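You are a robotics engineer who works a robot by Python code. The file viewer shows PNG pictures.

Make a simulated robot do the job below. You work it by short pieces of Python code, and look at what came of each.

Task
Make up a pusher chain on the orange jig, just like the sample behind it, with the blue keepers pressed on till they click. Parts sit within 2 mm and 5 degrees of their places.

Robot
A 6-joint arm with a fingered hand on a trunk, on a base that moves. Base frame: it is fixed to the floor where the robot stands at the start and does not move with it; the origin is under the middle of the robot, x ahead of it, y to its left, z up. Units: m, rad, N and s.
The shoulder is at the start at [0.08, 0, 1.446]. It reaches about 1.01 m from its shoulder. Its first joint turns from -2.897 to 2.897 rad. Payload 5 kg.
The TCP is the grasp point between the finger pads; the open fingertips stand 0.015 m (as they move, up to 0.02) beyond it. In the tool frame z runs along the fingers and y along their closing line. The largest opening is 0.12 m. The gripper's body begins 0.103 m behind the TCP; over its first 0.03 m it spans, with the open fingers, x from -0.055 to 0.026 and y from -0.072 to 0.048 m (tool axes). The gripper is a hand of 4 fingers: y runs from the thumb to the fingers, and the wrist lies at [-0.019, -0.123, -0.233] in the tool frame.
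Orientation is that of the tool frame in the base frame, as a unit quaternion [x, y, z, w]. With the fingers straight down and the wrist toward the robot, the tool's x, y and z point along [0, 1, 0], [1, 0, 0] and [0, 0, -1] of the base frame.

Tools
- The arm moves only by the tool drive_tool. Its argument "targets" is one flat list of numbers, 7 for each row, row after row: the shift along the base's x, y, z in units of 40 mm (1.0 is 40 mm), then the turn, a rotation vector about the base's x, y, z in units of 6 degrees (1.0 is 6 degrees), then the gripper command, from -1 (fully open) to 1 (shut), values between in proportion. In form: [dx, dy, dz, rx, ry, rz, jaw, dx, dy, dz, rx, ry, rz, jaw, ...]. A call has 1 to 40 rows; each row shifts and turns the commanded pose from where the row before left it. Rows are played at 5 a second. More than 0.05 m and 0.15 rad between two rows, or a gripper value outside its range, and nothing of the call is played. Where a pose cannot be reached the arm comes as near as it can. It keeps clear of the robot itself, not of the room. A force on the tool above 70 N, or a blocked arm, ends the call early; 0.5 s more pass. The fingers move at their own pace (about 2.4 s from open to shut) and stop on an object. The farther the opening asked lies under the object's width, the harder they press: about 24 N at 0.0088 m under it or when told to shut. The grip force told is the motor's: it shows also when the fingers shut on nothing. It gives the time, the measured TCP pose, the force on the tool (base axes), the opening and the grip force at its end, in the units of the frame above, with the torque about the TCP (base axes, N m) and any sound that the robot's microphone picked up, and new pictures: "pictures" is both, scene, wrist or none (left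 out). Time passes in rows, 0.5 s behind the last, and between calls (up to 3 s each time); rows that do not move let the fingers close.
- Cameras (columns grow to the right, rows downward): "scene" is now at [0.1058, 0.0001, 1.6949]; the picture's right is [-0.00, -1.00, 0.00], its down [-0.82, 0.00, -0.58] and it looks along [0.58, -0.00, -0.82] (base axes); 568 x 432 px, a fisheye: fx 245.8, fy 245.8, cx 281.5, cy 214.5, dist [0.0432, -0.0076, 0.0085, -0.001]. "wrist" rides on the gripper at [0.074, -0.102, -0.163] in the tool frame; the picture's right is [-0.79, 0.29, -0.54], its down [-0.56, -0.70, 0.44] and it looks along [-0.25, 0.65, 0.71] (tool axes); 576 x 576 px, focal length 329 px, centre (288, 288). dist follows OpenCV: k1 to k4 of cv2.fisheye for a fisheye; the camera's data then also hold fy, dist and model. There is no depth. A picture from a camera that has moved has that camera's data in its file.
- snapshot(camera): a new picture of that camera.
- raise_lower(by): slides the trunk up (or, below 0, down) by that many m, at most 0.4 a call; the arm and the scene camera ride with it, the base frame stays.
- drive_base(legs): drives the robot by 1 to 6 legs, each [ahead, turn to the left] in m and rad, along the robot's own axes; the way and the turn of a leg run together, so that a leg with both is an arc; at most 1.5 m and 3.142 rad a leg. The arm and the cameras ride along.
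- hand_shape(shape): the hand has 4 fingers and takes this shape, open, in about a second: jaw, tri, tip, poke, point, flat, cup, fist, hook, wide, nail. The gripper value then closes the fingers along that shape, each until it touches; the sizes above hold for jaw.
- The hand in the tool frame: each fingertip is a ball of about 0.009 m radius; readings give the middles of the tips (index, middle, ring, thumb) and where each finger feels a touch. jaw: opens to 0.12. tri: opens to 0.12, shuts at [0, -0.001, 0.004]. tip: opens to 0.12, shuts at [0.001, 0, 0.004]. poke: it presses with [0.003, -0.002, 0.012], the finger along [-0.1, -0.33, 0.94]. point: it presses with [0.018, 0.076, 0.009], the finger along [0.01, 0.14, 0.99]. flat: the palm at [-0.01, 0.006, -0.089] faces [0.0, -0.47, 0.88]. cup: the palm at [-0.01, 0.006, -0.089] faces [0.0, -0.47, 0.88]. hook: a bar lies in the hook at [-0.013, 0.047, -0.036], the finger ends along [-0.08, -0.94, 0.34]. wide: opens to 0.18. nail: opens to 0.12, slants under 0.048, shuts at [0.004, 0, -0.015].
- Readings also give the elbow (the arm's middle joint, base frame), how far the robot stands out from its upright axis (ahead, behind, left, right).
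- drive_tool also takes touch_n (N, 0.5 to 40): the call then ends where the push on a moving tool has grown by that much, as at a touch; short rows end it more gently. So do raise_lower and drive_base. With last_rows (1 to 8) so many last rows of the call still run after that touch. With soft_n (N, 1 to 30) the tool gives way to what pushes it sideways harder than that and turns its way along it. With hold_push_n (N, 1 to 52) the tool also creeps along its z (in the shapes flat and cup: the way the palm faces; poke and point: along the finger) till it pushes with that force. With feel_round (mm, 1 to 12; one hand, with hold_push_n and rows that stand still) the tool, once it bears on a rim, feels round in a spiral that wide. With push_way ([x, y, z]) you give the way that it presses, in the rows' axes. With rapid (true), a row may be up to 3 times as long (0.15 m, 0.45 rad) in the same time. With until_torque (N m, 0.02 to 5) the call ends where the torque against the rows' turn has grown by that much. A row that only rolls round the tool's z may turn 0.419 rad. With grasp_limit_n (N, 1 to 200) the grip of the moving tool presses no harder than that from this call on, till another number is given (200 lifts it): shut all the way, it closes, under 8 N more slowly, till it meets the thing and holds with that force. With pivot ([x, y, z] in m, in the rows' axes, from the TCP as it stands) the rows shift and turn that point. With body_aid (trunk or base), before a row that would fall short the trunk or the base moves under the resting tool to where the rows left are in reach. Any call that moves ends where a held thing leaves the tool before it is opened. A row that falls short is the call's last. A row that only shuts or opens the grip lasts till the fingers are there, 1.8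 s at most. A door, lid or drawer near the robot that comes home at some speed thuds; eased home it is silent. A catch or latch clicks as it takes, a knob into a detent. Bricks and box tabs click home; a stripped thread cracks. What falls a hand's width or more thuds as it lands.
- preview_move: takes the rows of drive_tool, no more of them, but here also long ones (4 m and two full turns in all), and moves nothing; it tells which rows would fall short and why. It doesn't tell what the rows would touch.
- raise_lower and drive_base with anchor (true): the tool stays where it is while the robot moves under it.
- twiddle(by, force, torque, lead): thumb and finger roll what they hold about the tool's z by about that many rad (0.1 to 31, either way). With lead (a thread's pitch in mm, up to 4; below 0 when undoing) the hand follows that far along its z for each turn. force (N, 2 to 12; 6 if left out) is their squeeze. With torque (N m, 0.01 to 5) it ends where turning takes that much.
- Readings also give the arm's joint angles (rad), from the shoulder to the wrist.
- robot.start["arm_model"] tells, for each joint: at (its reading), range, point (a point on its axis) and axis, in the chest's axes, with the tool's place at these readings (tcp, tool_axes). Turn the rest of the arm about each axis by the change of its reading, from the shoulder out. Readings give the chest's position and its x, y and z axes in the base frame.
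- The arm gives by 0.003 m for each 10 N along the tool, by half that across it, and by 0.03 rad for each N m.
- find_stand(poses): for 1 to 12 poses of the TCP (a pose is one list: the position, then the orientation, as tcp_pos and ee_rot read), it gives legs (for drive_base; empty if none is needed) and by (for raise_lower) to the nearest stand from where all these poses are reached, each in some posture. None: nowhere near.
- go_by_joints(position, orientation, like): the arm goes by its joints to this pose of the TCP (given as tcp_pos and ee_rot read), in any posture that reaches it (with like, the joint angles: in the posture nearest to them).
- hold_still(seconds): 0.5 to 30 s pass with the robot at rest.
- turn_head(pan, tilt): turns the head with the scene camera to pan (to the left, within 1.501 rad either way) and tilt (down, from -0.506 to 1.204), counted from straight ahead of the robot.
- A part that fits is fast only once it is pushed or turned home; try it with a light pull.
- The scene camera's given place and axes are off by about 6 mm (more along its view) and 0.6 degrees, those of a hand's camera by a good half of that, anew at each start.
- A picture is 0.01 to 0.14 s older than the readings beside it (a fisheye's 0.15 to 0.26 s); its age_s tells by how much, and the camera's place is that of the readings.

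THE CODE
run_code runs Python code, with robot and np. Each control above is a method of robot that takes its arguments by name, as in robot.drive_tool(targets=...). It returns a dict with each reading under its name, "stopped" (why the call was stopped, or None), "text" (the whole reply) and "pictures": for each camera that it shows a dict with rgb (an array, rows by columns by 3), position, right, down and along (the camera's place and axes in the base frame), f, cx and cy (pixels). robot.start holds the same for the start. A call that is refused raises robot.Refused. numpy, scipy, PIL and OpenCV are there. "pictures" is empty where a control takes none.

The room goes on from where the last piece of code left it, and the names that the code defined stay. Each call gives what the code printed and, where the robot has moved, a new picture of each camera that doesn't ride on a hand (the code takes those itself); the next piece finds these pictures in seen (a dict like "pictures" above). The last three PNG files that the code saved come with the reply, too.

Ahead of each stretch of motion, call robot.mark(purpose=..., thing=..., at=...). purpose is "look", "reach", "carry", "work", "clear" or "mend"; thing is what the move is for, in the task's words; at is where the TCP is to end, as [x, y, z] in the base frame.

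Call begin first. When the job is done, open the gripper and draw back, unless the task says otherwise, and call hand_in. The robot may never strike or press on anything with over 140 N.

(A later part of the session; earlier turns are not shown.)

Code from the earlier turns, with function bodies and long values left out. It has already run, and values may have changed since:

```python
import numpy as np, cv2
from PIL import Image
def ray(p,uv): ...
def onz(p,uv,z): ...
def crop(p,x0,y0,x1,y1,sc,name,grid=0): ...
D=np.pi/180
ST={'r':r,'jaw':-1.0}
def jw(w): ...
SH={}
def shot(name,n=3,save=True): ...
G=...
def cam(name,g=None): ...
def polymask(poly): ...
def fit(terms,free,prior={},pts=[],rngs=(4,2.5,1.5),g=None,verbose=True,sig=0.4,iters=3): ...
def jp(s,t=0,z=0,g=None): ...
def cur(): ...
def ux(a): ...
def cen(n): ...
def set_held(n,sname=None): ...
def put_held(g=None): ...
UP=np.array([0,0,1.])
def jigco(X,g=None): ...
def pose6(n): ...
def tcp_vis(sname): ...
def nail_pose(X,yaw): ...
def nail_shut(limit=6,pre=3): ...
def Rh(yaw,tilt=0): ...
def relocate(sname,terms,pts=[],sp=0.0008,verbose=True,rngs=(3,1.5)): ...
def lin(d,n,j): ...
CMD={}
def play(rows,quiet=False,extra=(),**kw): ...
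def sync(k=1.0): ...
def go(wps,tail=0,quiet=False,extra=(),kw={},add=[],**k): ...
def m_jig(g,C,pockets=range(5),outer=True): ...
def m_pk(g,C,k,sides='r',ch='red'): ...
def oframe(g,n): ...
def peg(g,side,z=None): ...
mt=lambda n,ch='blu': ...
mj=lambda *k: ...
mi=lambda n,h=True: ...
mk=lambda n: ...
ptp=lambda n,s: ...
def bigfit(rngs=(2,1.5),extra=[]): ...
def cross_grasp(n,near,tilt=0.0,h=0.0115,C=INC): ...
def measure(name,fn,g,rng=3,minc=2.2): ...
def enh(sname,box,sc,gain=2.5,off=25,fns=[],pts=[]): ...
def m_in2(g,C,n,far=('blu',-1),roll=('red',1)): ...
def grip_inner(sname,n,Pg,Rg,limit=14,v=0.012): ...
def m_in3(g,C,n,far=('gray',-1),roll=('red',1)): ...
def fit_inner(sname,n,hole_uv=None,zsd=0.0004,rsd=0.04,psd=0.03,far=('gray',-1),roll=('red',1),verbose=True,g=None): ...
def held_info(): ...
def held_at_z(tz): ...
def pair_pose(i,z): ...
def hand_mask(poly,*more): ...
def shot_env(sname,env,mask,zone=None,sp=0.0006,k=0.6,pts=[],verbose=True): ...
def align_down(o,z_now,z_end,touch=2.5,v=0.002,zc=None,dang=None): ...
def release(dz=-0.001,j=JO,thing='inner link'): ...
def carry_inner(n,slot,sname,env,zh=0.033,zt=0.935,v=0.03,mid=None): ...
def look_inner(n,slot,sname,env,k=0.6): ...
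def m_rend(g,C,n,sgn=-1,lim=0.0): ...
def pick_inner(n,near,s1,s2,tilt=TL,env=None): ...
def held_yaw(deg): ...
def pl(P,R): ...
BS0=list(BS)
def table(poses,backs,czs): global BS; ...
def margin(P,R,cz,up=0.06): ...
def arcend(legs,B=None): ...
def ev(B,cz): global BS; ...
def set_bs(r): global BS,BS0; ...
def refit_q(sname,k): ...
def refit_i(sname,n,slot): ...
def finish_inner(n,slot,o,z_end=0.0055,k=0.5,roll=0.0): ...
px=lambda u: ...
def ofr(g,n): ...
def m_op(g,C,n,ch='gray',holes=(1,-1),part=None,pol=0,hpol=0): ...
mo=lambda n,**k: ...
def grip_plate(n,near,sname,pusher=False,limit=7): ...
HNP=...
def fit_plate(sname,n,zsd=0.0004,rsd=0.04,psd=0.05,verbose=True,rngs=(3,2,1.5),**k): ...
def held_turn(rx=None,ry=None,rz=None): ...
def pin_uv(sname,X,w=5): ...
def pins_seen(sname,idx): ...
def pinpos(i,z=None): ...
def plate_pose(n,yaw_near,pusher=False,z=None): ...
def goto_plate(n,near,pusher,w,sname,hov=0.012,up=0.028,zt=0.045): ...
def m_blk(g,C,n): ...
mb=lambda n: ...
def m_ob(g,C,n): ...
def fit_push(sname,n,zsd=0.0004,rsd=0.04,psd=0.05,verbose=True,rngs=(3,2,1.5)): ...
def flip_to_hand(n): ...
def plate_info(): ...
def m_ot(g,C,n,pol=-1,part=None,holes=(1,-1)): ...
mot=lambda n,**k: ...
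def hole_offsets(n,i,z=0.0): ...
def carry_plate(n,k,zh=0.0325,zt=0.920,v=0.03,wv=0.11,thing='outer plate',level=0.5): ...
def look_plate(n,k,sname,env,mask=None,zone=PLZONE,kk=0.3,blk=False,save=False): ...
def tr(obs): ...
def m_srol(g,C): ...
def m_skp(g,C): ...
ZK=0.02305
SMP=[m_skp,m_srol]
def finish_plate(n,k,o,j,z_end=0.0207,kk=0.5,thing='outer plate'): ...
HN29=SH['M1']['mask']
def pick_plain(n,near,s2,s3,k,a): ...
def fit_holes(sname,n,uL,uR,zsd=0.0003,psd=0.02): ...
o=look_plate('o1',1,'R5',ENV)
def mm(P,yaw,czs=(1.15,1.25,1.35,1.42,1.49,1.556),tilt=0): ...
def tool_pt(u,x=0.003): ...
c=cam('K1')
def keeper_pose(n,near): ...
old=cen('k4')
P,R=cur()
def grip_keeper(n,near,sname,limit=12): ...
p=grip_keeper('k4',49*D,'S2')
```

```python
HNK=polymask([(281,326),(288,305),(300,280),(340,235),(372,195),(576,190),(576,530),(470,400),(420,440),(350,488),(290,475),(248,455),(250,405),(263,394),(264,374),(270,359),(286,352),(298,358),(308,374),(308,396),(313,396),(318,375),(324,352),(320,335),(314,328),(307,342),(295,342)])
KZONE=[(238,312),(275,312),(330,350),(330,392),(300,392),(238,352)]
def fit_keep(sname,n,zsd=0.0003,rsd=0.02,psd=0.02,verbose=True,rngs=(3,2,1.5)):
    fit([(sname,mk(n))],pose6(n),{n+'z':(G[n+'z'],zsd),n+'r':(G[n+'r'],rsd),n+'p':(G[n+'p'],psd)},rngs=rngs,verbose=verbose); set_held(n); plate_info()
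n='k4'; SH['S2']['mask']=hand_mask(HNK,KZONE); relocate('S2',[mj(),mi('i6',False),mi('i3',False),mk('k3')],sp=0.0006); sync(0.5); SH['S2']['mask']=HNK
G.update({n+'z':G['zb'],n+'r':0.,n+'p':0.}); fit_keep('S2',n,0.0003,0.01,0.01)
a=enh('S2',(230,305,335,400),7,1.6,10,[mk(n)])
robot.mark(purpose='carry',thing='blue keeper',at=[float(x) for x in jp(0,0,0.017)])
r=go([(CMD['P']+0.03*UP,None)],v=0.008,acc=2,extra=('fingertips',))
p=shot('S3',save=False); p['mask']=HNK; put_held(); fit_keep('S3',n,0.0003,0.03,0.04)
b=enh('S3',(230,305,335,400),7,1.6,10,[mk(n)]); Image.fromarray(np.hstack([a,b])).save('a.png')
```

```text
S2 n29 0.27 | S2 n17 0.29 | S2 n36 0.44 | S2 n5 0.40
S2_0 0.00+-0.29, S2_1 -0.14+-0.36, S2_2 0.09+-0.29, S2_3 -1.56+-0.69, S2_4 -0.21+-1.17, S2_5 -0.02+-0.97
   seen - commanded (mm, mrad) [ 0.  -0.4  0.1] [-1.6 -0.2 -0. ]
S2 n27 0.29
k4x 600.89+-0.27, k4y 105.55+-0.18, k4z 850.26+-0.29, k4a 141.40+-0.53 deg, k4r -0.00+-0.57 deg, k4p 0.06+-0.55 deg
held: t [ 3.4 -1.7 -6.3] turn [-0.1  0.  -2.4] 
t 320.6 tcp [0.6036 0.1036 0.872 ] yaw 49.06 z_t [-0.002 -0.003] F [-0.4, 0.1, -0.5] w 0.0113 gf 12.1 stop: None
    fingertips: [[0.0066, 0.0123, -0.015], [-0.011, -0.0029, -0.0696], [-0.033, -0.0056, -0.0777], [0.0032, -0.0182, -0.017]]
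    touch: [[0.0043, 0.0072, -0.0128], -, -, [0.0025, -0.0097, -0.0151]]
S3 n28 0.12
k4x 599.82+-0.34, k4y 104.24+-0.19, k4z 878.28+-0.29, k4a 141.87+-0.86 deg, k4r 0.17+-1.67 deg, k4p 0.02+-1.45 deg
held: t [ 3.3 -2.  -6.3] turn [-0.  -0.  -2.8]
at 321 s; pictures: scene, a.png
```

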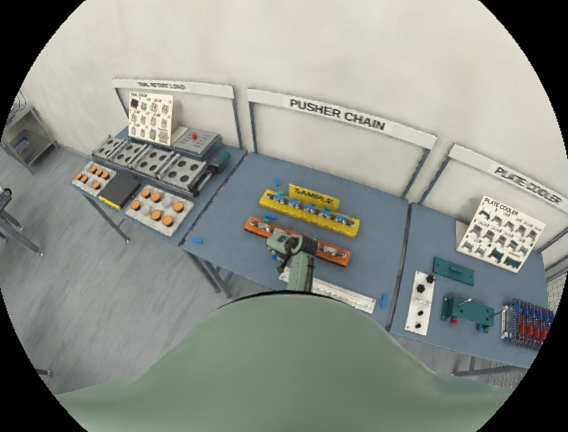

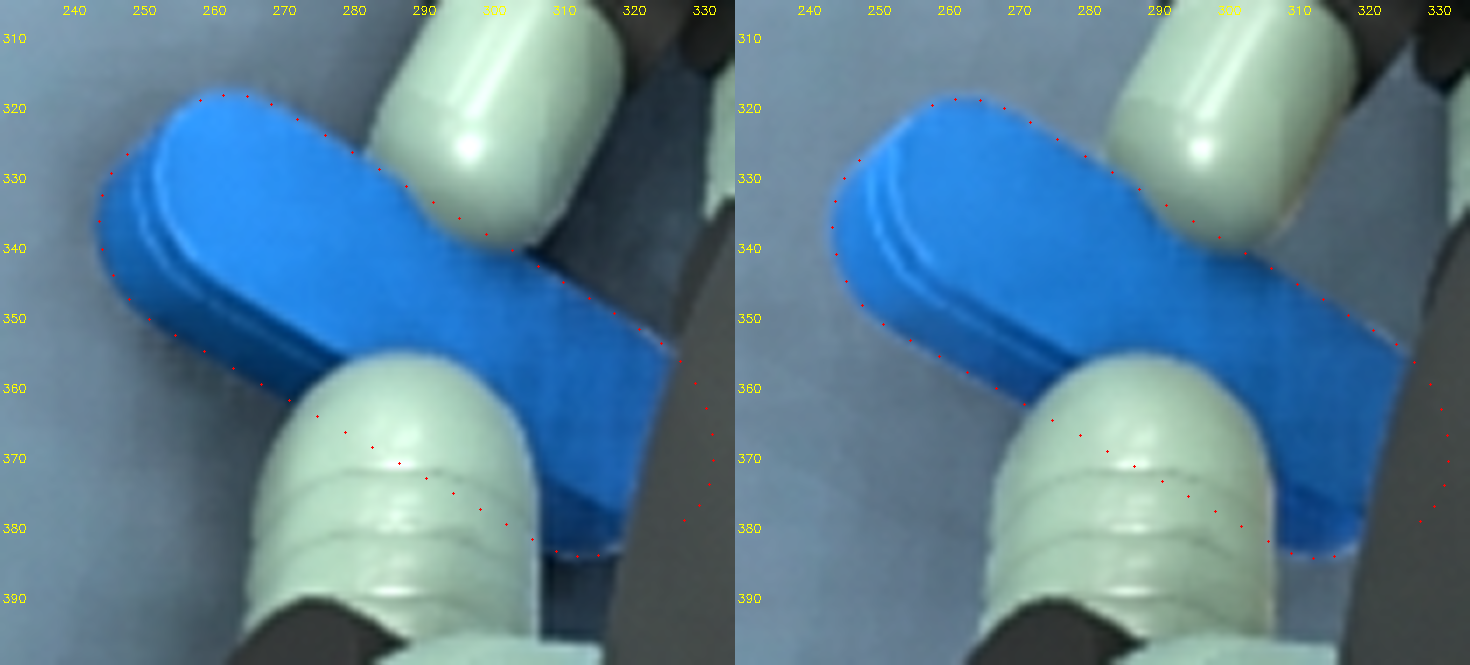

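```python
def carry_keeper(n,k,**kw): return carry_plate(n,k,zh=0.0335,thing='blue keeper',**kw)
def look_keeper(n,k,sname,env,kk=0.45,save=True,mask=None,zone=None,box=(205,295,335,410),refit=True):
    mask=HNK if mask is None else mask; zone=KZONE if zone is None else zone
    p=shot(sname,save=save); p['mask']=mask; shot_env(sname,env,mask,zone,k=kk,verbose=False); put_held()
    if refit: fit_keep(sname,n,0.0003,0.015,0.02,verbose=False,rngs=(2,1.5))
    o=hole_offsets(n,2*k+1); on=['o2','o1','o3','o4','o5'][k]
    a=enh(sname,box,6,1.6,10,[mk(n),mot(on)]); b=enh(sname,box,6,1.6,10); Image.fromarray(np.hstack([a,b])).save('a.png'); return o
carry_keeper('k4',2)
ENV=[mj(),mi('i1',False),mi('i2',False),mb('o2'),mk('k2')]+SMP
ENV=[mj(),mk('k2'),mk('k1')]+SMP
o=look_keeper('k4',2,'S4',ENV)
```

```text
t 324.1 tcp [0.6913 0.0322 0.8979] yaw -17.49 z_t [0.002 0.003] F [0.5, -0.5, 0.2] w 0.0113 gf 12.4 stop: None
    mean force: [-0.38, -0.03, -0.14]
    fingertips: [[0.0066, 0.0123, -0.015], [-0.011, -0.0029, -0.0696], [-0.033, -0.0056, -0.0777], [0.0032, -0.0182, -0.017]]
    touch: [[0.0041, 0.0068, -0.0137], -, -, [0.0026, -0.0098, -0.015]]
   seen - commanded (mm, mrad) [ 0.1 -0.9 -1.9] [ 3.  -3.2  3.8]
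held: t [ 3.5 -2.2 -6.3] turn [-0.   0.5 -3.8] 
holes off the pins (s,t) and height, mm: left [-0.71  0.24 31.84] right [-0.6  -0.54 31.33] roll -0.2 pitch -0.8
at 324 s; pictures: scene, w.png, a.png
```

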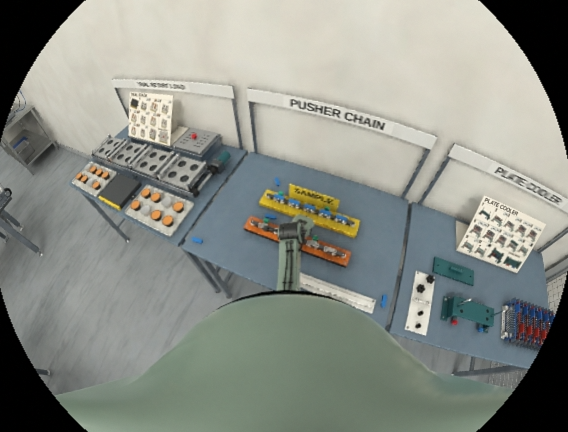

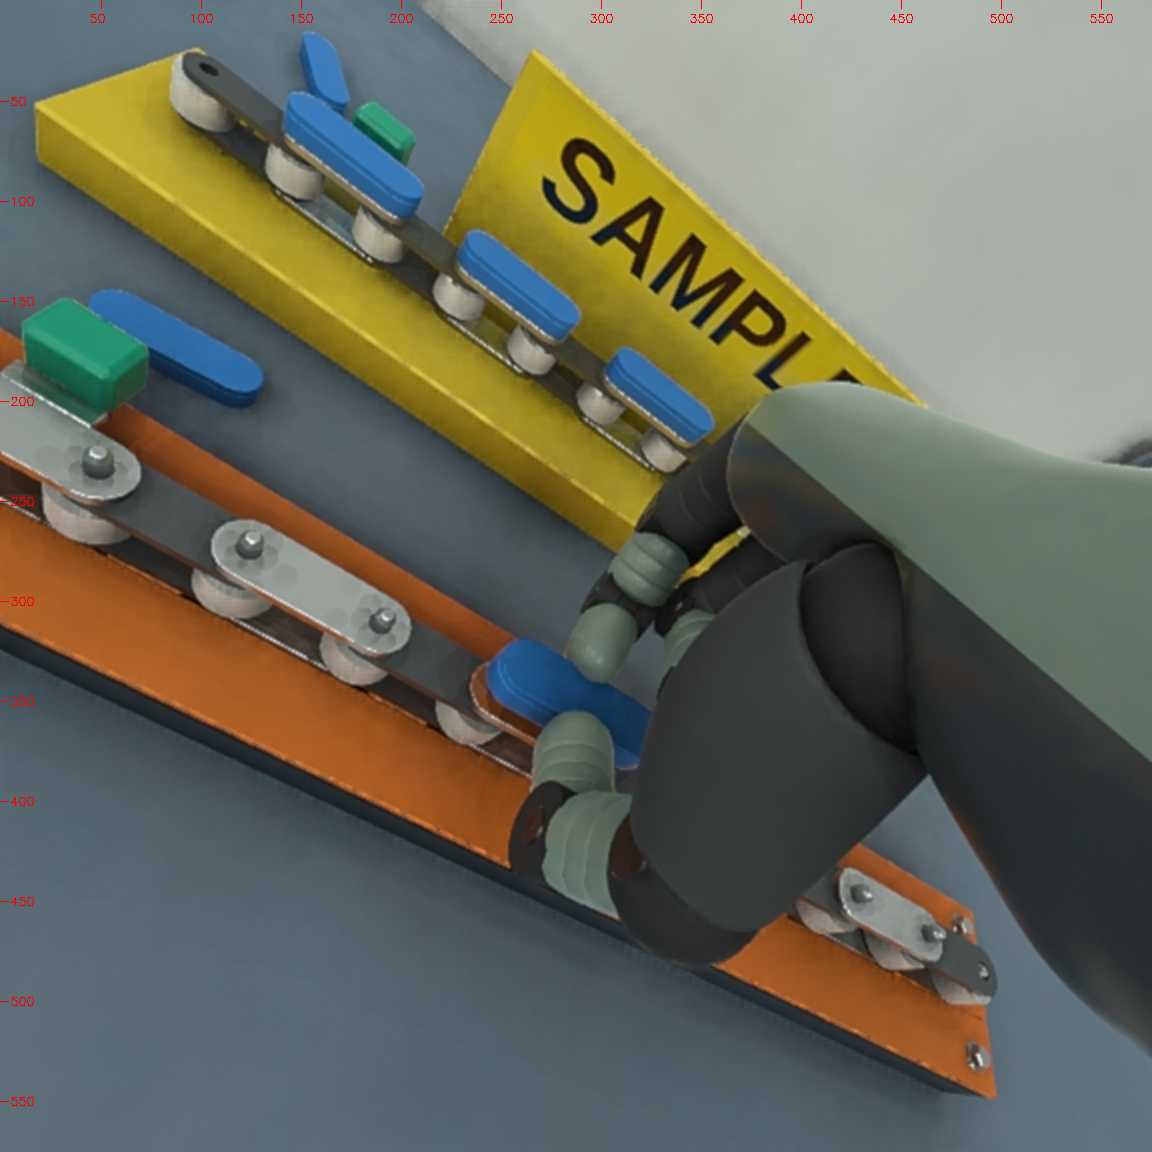

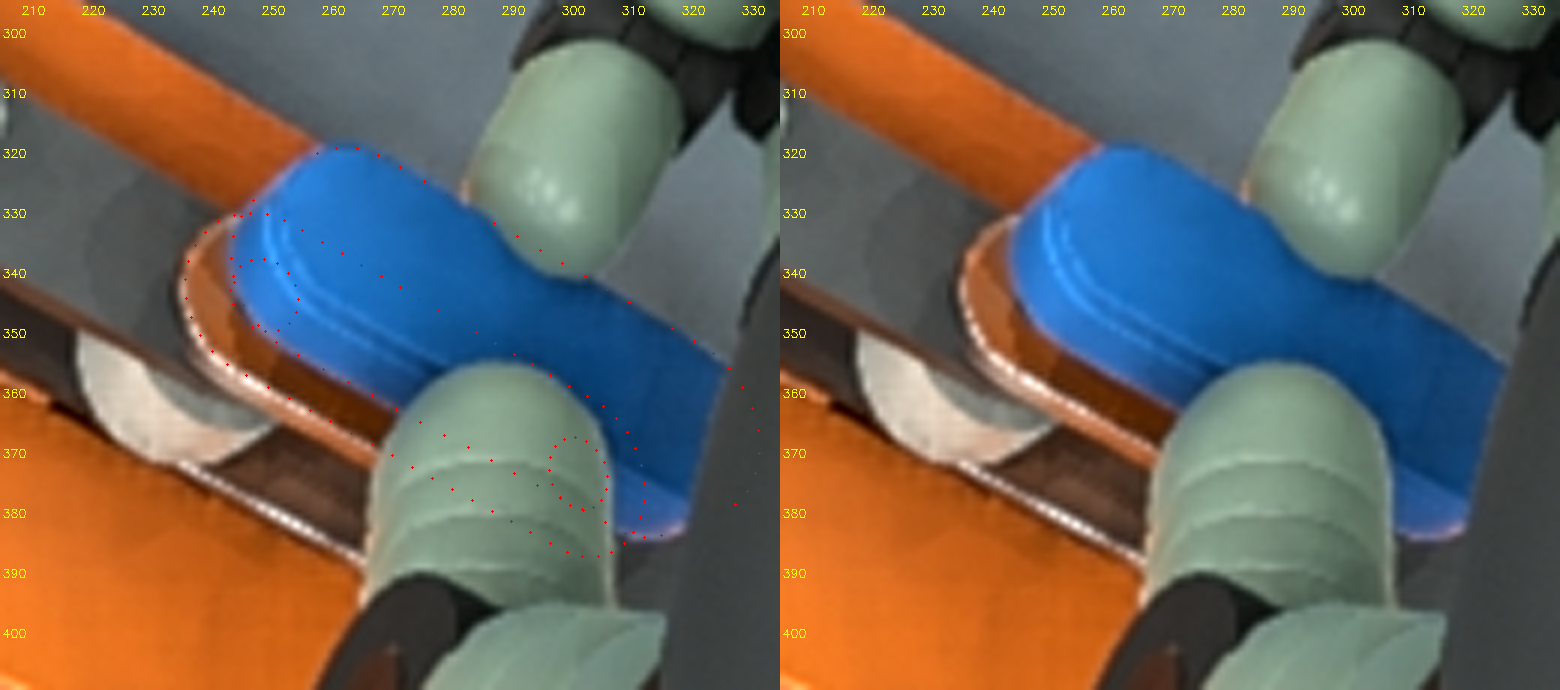

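```python
o=np.array([[-0.0009,0.0001,0.0316],[-0.0009,-0.0003,0.0316]])
r=align_down(o,0.0316,0.0225,touch=3.0,v=0.0014,zc=0.0305)
print(r['text'])
o=look_keeper('k4',2,'S5',ENV,kk=0.3,save=False)
```

```text
t 326.5 tcp [0.6907 0.032  0.8894] yaw -18.03 z_t [0.001 0.002] F [0.2, 0.7, -0.1] w 0.0126 gf 11.9 stop: stopped in row 8: the force on the tool changed by as much as was asked; the commanded pose now lies on the row's line, as far along as the tool got
    fingertips: [[0.0047, 0.013, -0.0152], [-0.011, -0.0029, -0.0696], [-0.033, -0.0056, -0.0777], [0.0039, -0.0183, -0.017]]
    touch: [[0.0023, 0.006, -0.0116], -, -, [0.0034, -0.011, -0.0161]]
    heard: snap
    stopped in row 8: the force on the tool changed by as much as was asked; the commanded pose now lies on the row's line, as far along as the tool got
clock: 326.5
tcp_pos: [0.6915, 0.0325, 0.8905]
ee_rot: [0.81, 0.587, 0.002, 0.001]
contact_force: [0.2, 0.7, -0.1]
moment: [-0.03, -0.04, 0.01]
grip_width: 0.0126
gripper_force: 11.9
shape: nail
fingertips: [[0.0047, 0.013, -0.0152], [-0.011, -0.0029, -0.0696], [-0.033, -0.0056, -0.0777], [0.0039, -0.0183, -0.017]]
touch: [[0.0023, 0.006, -0.0116], -, -, [0.0034, -0.011, -0.0161]]
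joint angles: [0.047, 0.106, 0.0, 1.482, -0.293, -1.002, 0.506]
elbow: [0.2297, 0.0144, 1.1553]
joints allow a turn about the tool's z of: [1.745, -2.269]
trunk travel left (down, up): [-0.835, 0.005]
robot x, y, heading: [0.0699, -0.0048, 0.151]
stands out: [0.687, 0.296, 0.338, 0.338]
chest position: [0.0684, -0.0059, 1.5551]
chest axes: [[0.9883, 0.1528, -0.0001], [-0.1528, 0.9883, 0.0], [0.0001, 0.0, 1.0]]
head pan, tilt: [-0.003, 0.956]
heard: snap
stopped in row 8: the force on the tool changed by as much as was asked; the commanded pose now lies on the row's line, as far along as the tool got
   seen - commanded (mm, mrad) [ 0.4  0.2 -0.1] [ 0.9 -2.5  0.4]
held: t [ 3.7 -2.1 -6.3] turn [-0.1  0.8 -1.6] 
holes off the pins (s,t) and height, mm: left [-0.3  -0.81 23.24] right [-0.18  0.18 22.55] roll -0.2 pitch -1.0
at 326 s; pictures: scene, a.png
```

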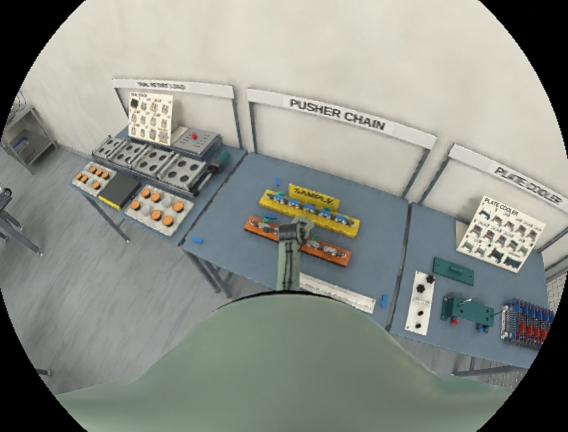

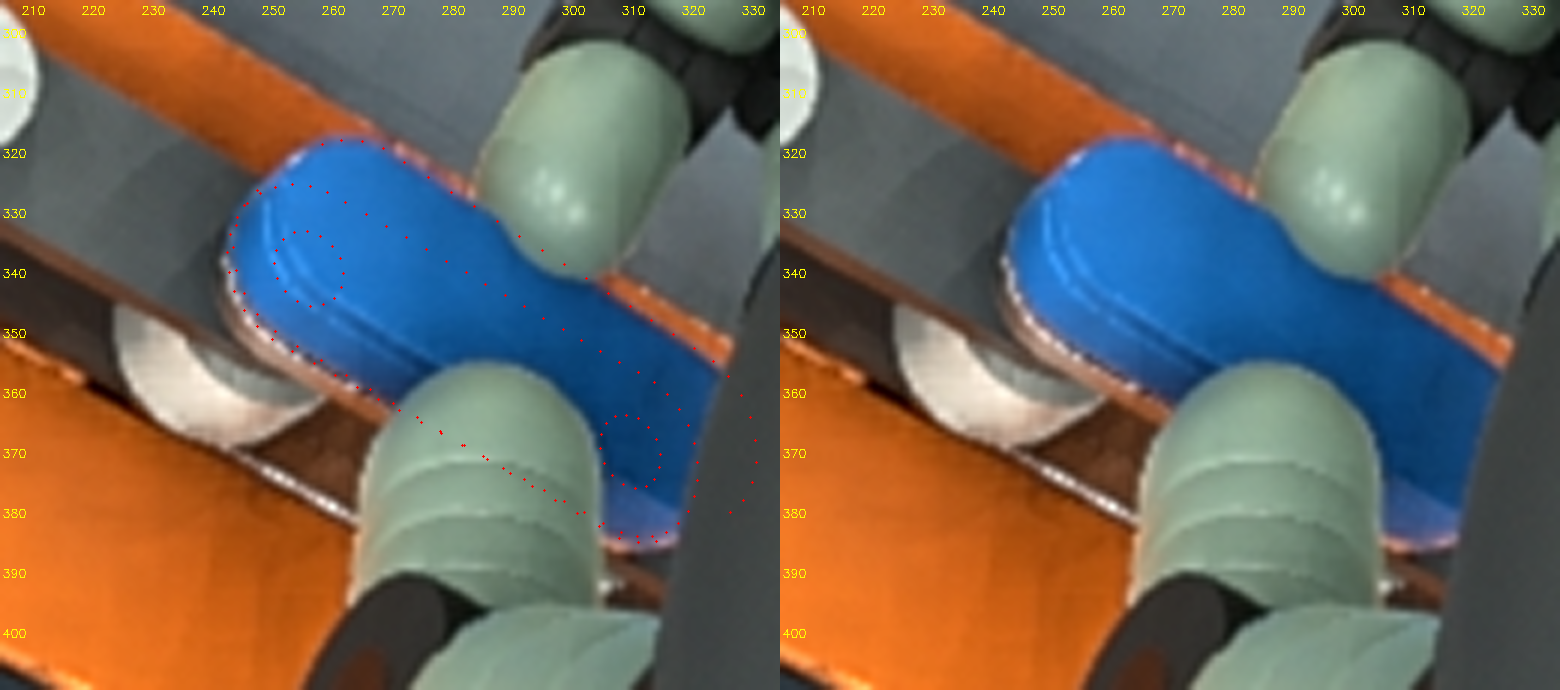

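```python
robot.mark(purpose='work',thing='blue keeper',at=[float(x) for x in CMD['P']])
j=ST['jaw']; Pseat=cur()[0]
r=play(lin(-0.0025*UP,2,j)+lin([0,0,0],2,j),extra=('fingertips',))
p=shot('S6',save=False); p['mask']=HNK
r=play(lin(0.0042*UP,3,j)+lin([0,0,0],2,j),extra=('fingertips',))
o=look_keeper('k4',2,'S7',ENV,kk=0,save=False)
Image.fromarray(np.hstack([crop(SH[s],205,305,290,395,6,None,10) for s in ('S5','S6','S7')])).save('b.png')
```

```text
t 327.4 tcp [0.6912 0.0325 0.8895] yaw -18.01 z_t [0.004 0.004] F [-1.1, -1.3, 4.5] w 0.0129 gf 12.4 stop: None
    mean force: [-0.61, -0.76, 4.0]
    fingertips: [[0.0051, 0.0131, -0.0153], [-0.011, -0.0029, -0.0696], [-0.033, -0.0056, -0.0777], [0.0039, -0.0183, -0.017]]
    touch: [[0.0023, 0.0058, -0.0109], -, -, [0.0032, -0.0111, -0.0147]]
t 328.5 tcp [0.6919 0.0331 0.8913] yaw -18.08 z_t [0.003 0.003] F [-0.3, -0.6, -0.8] w 0.0118 gf 12.3 stop: None
    mean force: [0.22, -0.33, -1.93]
    fingertips: [[0.005, 0.0132, -0.0149], [-0.011, -0.0029, -0.0696], [-0.033, -0.0056, -0.0777], [0.0027, -0.0184, -0.0159]]
    touch: [[0.002, 0.0069, -0.0116], -, -, [0.0035, -0.0104, -0.0153]]
   seen - commanded (mm, mrad) [ 0.3  0.7 -0.8] [ 0.9 -0.3 -0.2]
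held: t [ 3.6 -2.2 -6.3] turn [-0.   1.2 -2. ] 
holes off the pins (s,t) and height, mm: left [ 0.16 -0.44 24.28] right [ 0.28  0.27 23.37] roll -0.2 pitch -1.4
at 329 s; pictures: scene, a.png, b.png
```

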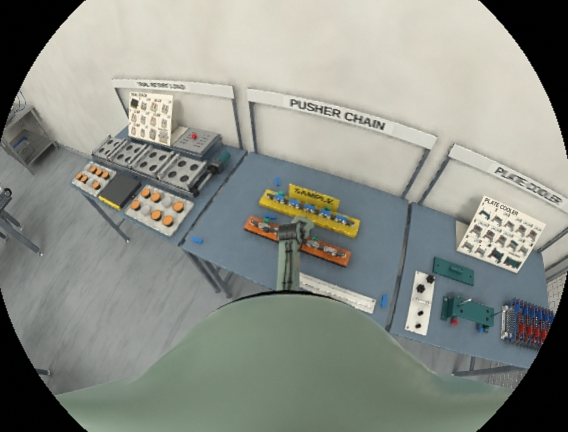

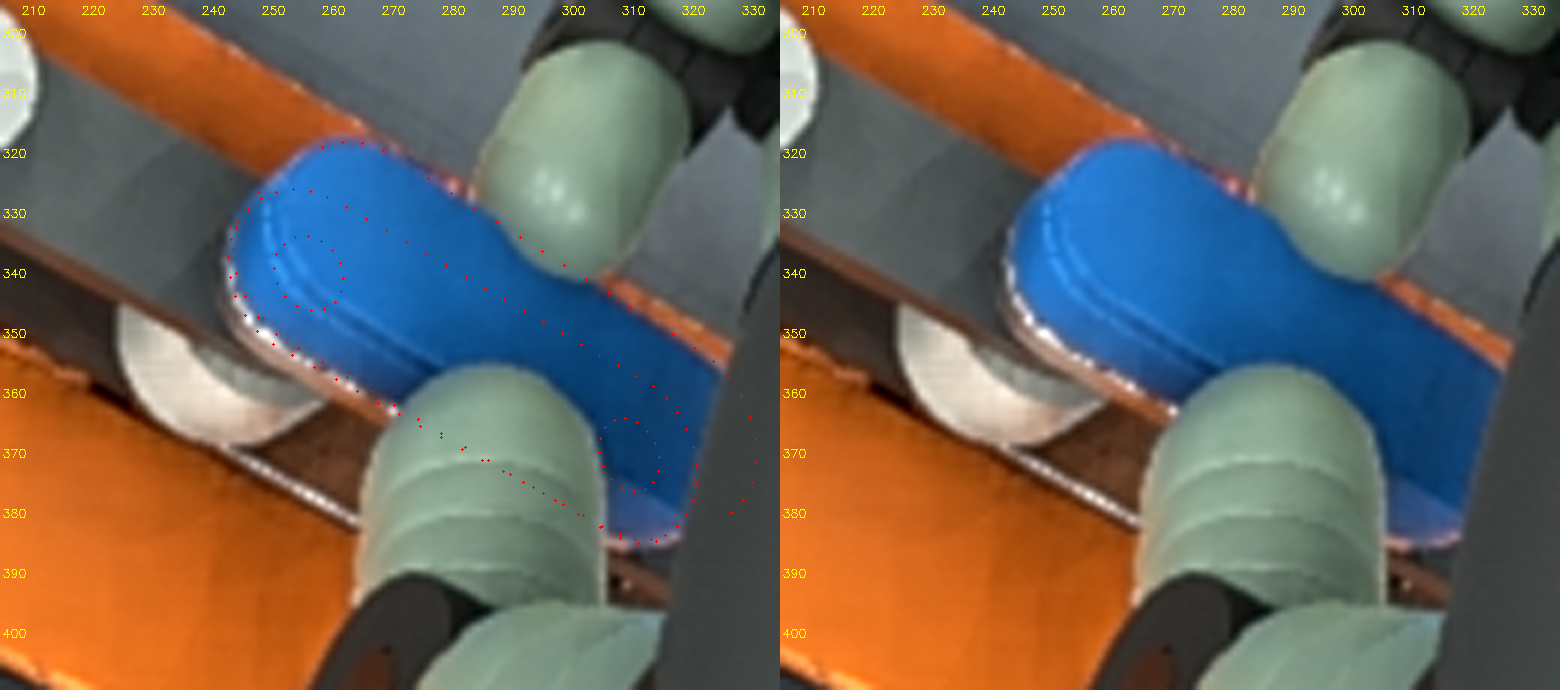

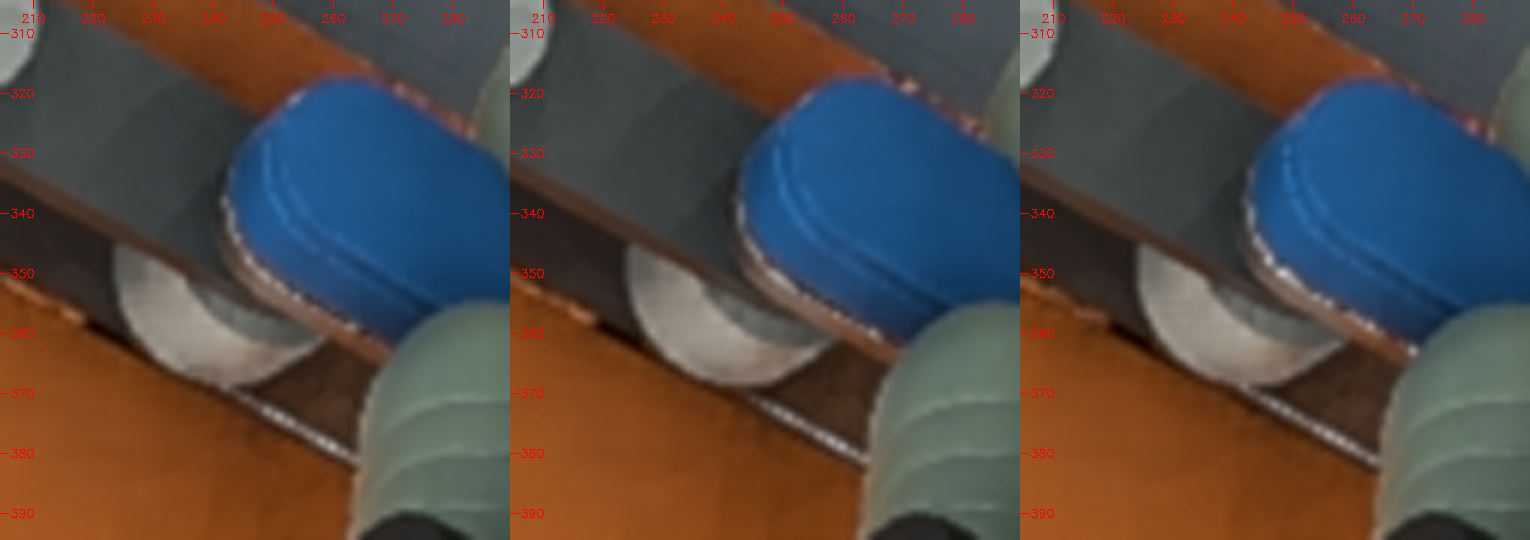

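```python
def seat_and_release(n,k,j,dz=-0.0024,thing='blue keeper'):
    r=play(lin(dz*UP,2,ST['jaw']),quiet=True)
    release(0,j,thing); X,a=pair_pose(2*k+1,ZK); G.update({n+'x':X[0],n+'y':X[1],n+'z':X[2],n+'a':a,n+'r':0.,n+'p':0.})
seat_and_release('k4',2,jw(0.0245))
def keeper_pose(n,near,off=(0,0)):
    yaw=near+((G[n+'a']+np.pi/2-near+np.pi/2)%np.pi-np.pi/2); G[n+'a']=yaw+np.pi/2
    return nail_pose(cen(n)+off[0]*ux(yaw+np.pi/2)+off[1]*ux(yaw),yaw),Rh(yaw)
Pg,Rg=keeper_pose('k5',-100*D,(0.0015,0.001)); P0=CMD['P'].copy()
robot.mark(purpose='reach',thing='blue keeper',at=[float(x) for x in Pg])
r=go([(P0+0.032*UP,None),(Pg+0.06*UP+0.1*(P0-Pg)*[1,1,0],Rg),(Pg+0.018*UP,Rg)],v=0.04,wv=0.12,blend=0.015,dec=5,tail=2,extra=('fingertips',))
p=shot('T1'); p['mask']=HN29
```

```text
t 330.8 tcp [0.6907 0.0336 0.8878] yaw -18.01 z_t [0.003 0.004] F [0.5, -0.9, 0.3] w 0.0262 gf 0.0 stop: None
    mean force: [-0.52, 0.06, 0.88]
t 335.0 tcp [ 0.4604 -0.3519  0.8613] yaw -99.92 z_t [-0.001  0.003] F [0.2, 0.9, -0.6] w 0.026 gf 0.1 stop: None
    mean force: [0.3, -0.14, -0.16]
    fingertips: [[0.0038, 0.0221, -0.0148], [-0.0116, -0.0037, -0.0558], [-0.0333, -0.0086, -0.0652], [0.0034, -0.0229, -0.016]]
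at 335 s; pictures: scene, w.png
```

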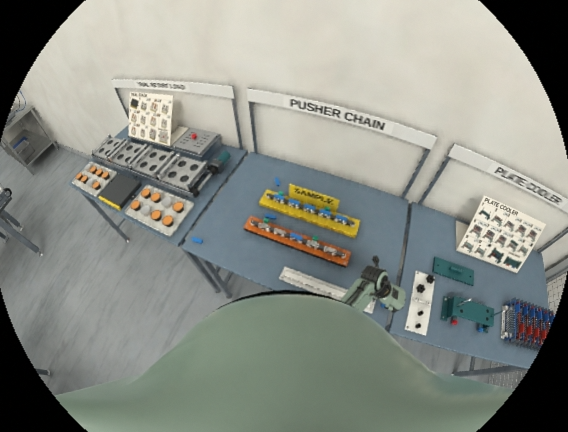

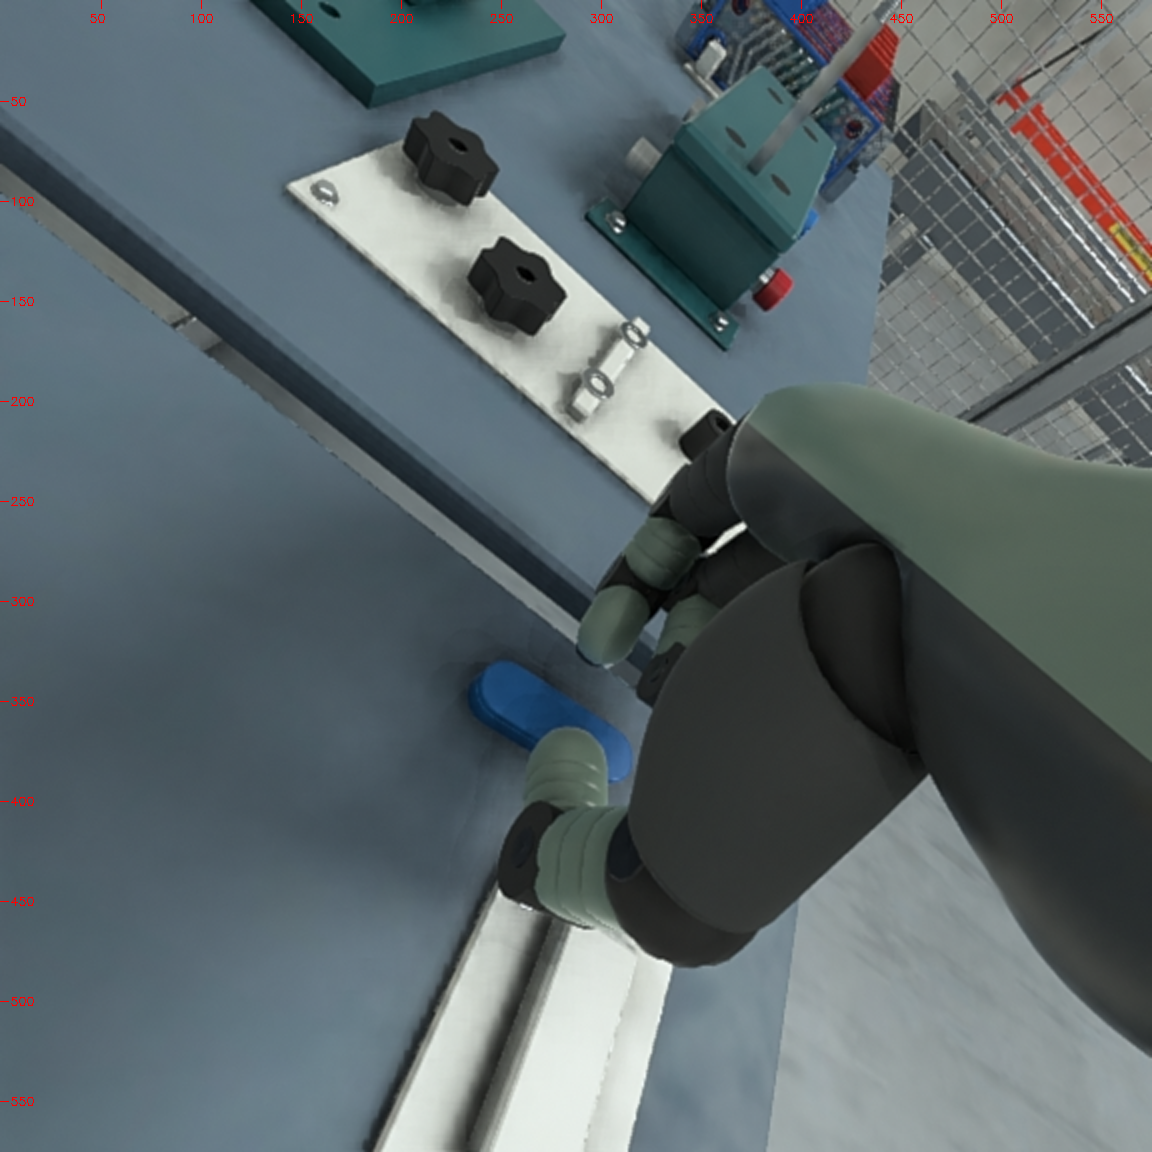

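```python
m=HN29.copy(); m|=polymask([(260,375),(270,361),(290,359),(304,375),(304,400),(260,400)]); SH['T1']['mask']=m
sync(0.4); old=cen('k5'); fit([('T1',mk('k5'))],['k5x','k5y','k5a'],{},rngs=(3,2,1.5)); print((cen('k5')-old)*1e3)
Pg,Rg=keeper_pose('k5',-100*D,(0.0015,0.0012))
r=go([(Pg+0.009*UP,Rg),(Pg+0.0008*UP,Rg)],v=0.004,wv=0.03,acc=1,blend=0.002,kw=dict(touch_n=3.0),extra=('fingertips',))
print('nails over the bench',cur()[0][2]-Pg[2])
```

```text
seen - commanded (mm, mrad) [-0.   0.7 -0.4] [ 3.4  0.8 -2.4]
T1 n35 0.26
k5x 461.86+-0.21, k5y -350.24+-0.12, k5a -9.67+-0.47 deg
[-0.3483  0.665   0.    ]
t 336.4 tcp [ 0.4611 -0.3513  0.8453] yaw -99.93 z_t [0.001 0.004] F [0.6, 0.3, -0.5] w 0.026 gf 0.0 stop: None
    fingertips: [[0.0038, 0.0221, -0.0148], [-0.0116, -0.0037, -0.0558], [-0.0333, -0.0086, -0.0652], [0.0034, -0.0229, -0.016]]
nails over the bench 0.0015635965428399956
at 336 s; pictures: scene
```

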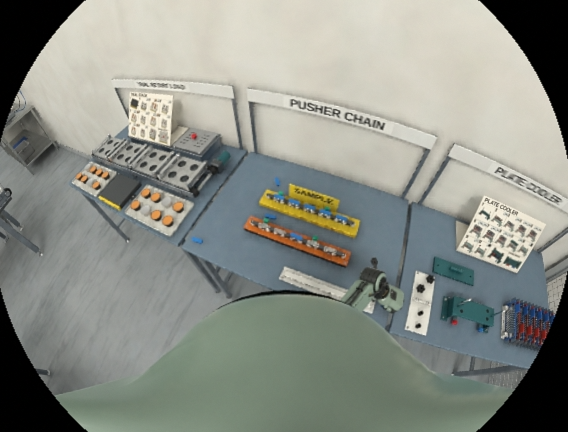

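```python
def pinch_lift_keeper(n,k,s2,s3,limit=12):
    r=nail_shut(limit,2)
    p=shot(s2,save=False); p['mask']=HNK
    G.update({n+'z':G['zb'],n+'r':0.,n+'p':0.}); fit_keep(s2,n,0.0003,0.01,0.01)
    a=enh(s2,(230,305,335,400),7,1.6,10,[mk(n)]); Image.fromarray(a).save('a.png')
    assert 0.008<r['grip_width']<0.017
    robot.mark(purpose='carry',thing='blue keeper',at=[float(x) for x in jp((2-k)*0.0762,0,0.017)])
    r=go([(CMD['P']+0.032*UP,None)],v=0.009,acc=2,extra=('fingertips',))
    p=shot(s3,save=False); p['mask']=HNK; put_held(); fit_keep(s3,n,0.0003,0.03,0.04)
    b=enh(s3,(230,305,335,400),7,1.6,10,[mk(n)]); Image.fromarray(np.hstack([a,b])).save('a.png')
pinch_lift_keeper('k5',4,'T2','T3')
```

```text
t 338.7 tcp [ 0.4602 -0.3523  0.8438] yaw -99.88 z_t [0.    0.001] F [0.7, -0.3, 3.2] w 0.0132 gf 11.6 stop: None
    mean force: [-0.08, -0.42, 2.6]
    fingertips: [[0.0049, 0.0143, -0.0153], [-0.0104, -0.0045, -0.0674], [-0.0329, -0.0068, -0.0757], [0.0032, -0.0175, -0.017]]
    touch: [[0.0029, 0.0086, -0.0107], -, -, [0.0023, -0.0101, -0.0138]]
T2 n23 0.37
k5x 461.27+-0.27, k5y -351.33+-0.24, k5z 850.26+-0.30, k5a -8.76+-0.64 deg, k5r -0.01+-0.57 deg, k5p 0.01+-0.57 deg
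held: t [ 0.9 -1.1 -6.4] turn [-0.  -0.  -1.1] 
t 340.1 tcp [ 0.4612 -0.3514  0.8735] yaw -99.86 z_t [0.002 0.004] F [-0.4, 0.0, -0.1] w 0.0129 gf 11.7 stop: None
    fingertips: [[0.0049, 0.0143, -0.0153], [-0.0107, -0.003, -0.0693], [-0.0346, -0.0052, -0.0768], [0.0032, -0.0175, -0.017]]
    touch: [[0.0028, 0.0076, -0.0135], -, -, [0.0021, -0.0102, -0.0141]]
T3 n23 0.16
k5x 462.21+-0.39, k5y -350.19+-0.26, k5z 879.96+-0.30, k5a -8.66+-1.36 deg, k5r 0.42+-1.66 deg, k5p 0.26+-2.02 deg
held: t [ 0.8 -1.4 -6.4] turn [ 0.2 -0.3 -1.2]
at 340 s; pictures: scene, a.png
```

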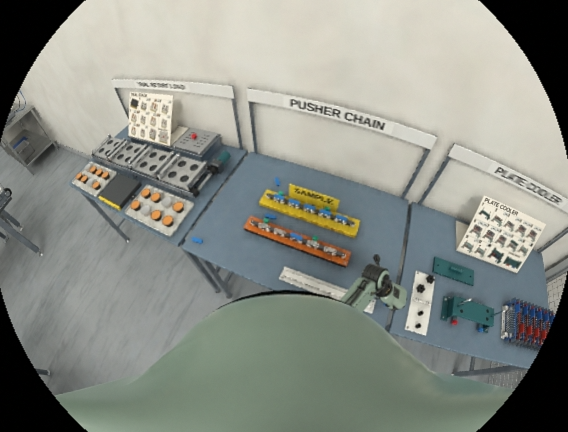

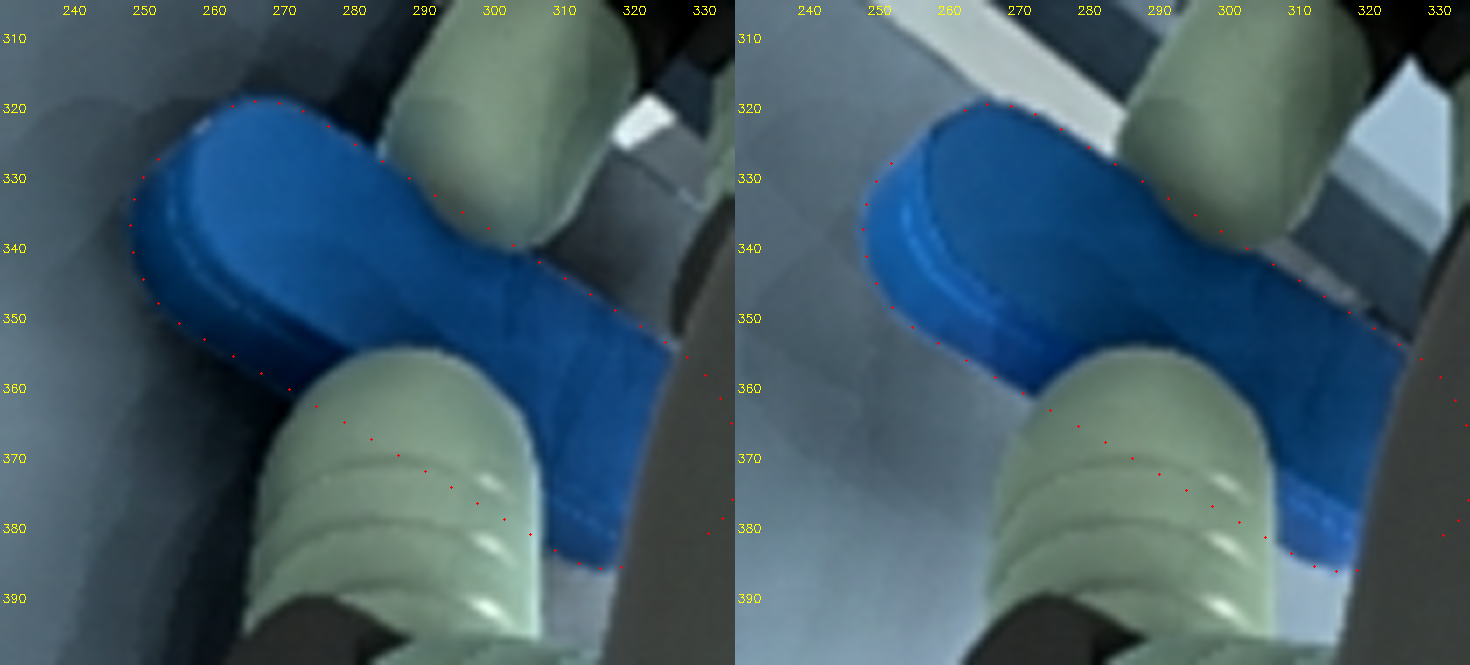

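```python
carry_keeper('k5',4,v=0.033)
ENV=[mj(),mk('k4'),mb('o4')]+SMP
ENV=[mj()]+SMP
o=look_keeper('k5',4,'T4',ENV)
```

```text
t 344.1 tcp [ 0.6523 -0.1108  0.8983] yaw -15.11 z_t [0.    0.006] F [0.3, 0.5, -0.2] w 0.0131 gf 11.9 stop: None
    mean force: [0.02, 0.01, -0.03]
    fingertips: [[0.0049, 0.0143, -0.0153], [-0.0107, -0.003, -0.0693], [-0.0346, -0.0052, -0.0768], [0.0032, -0.0175, -0.017]]
    touch: [[0.0027, 0.007, -0.0132], -, -, [0.0021, -0.0093, -0.0143]]
   seen - commanded (mm, mrad) [ 0.9 -0.2 -2. ] [1.8 3.5 0. ]
held: t [ 1.  -1.5 -6.4] turn [ 0.2 -0.2 -1.3] 
holes off the pins (s,t) and height, mm: left [ 0.2  -0.79 31.48] right [ 0.16 -0.86 31.49] roll 0.3 pitch 0.0
at 344 s; pictures: scene, w.png, a.png
```

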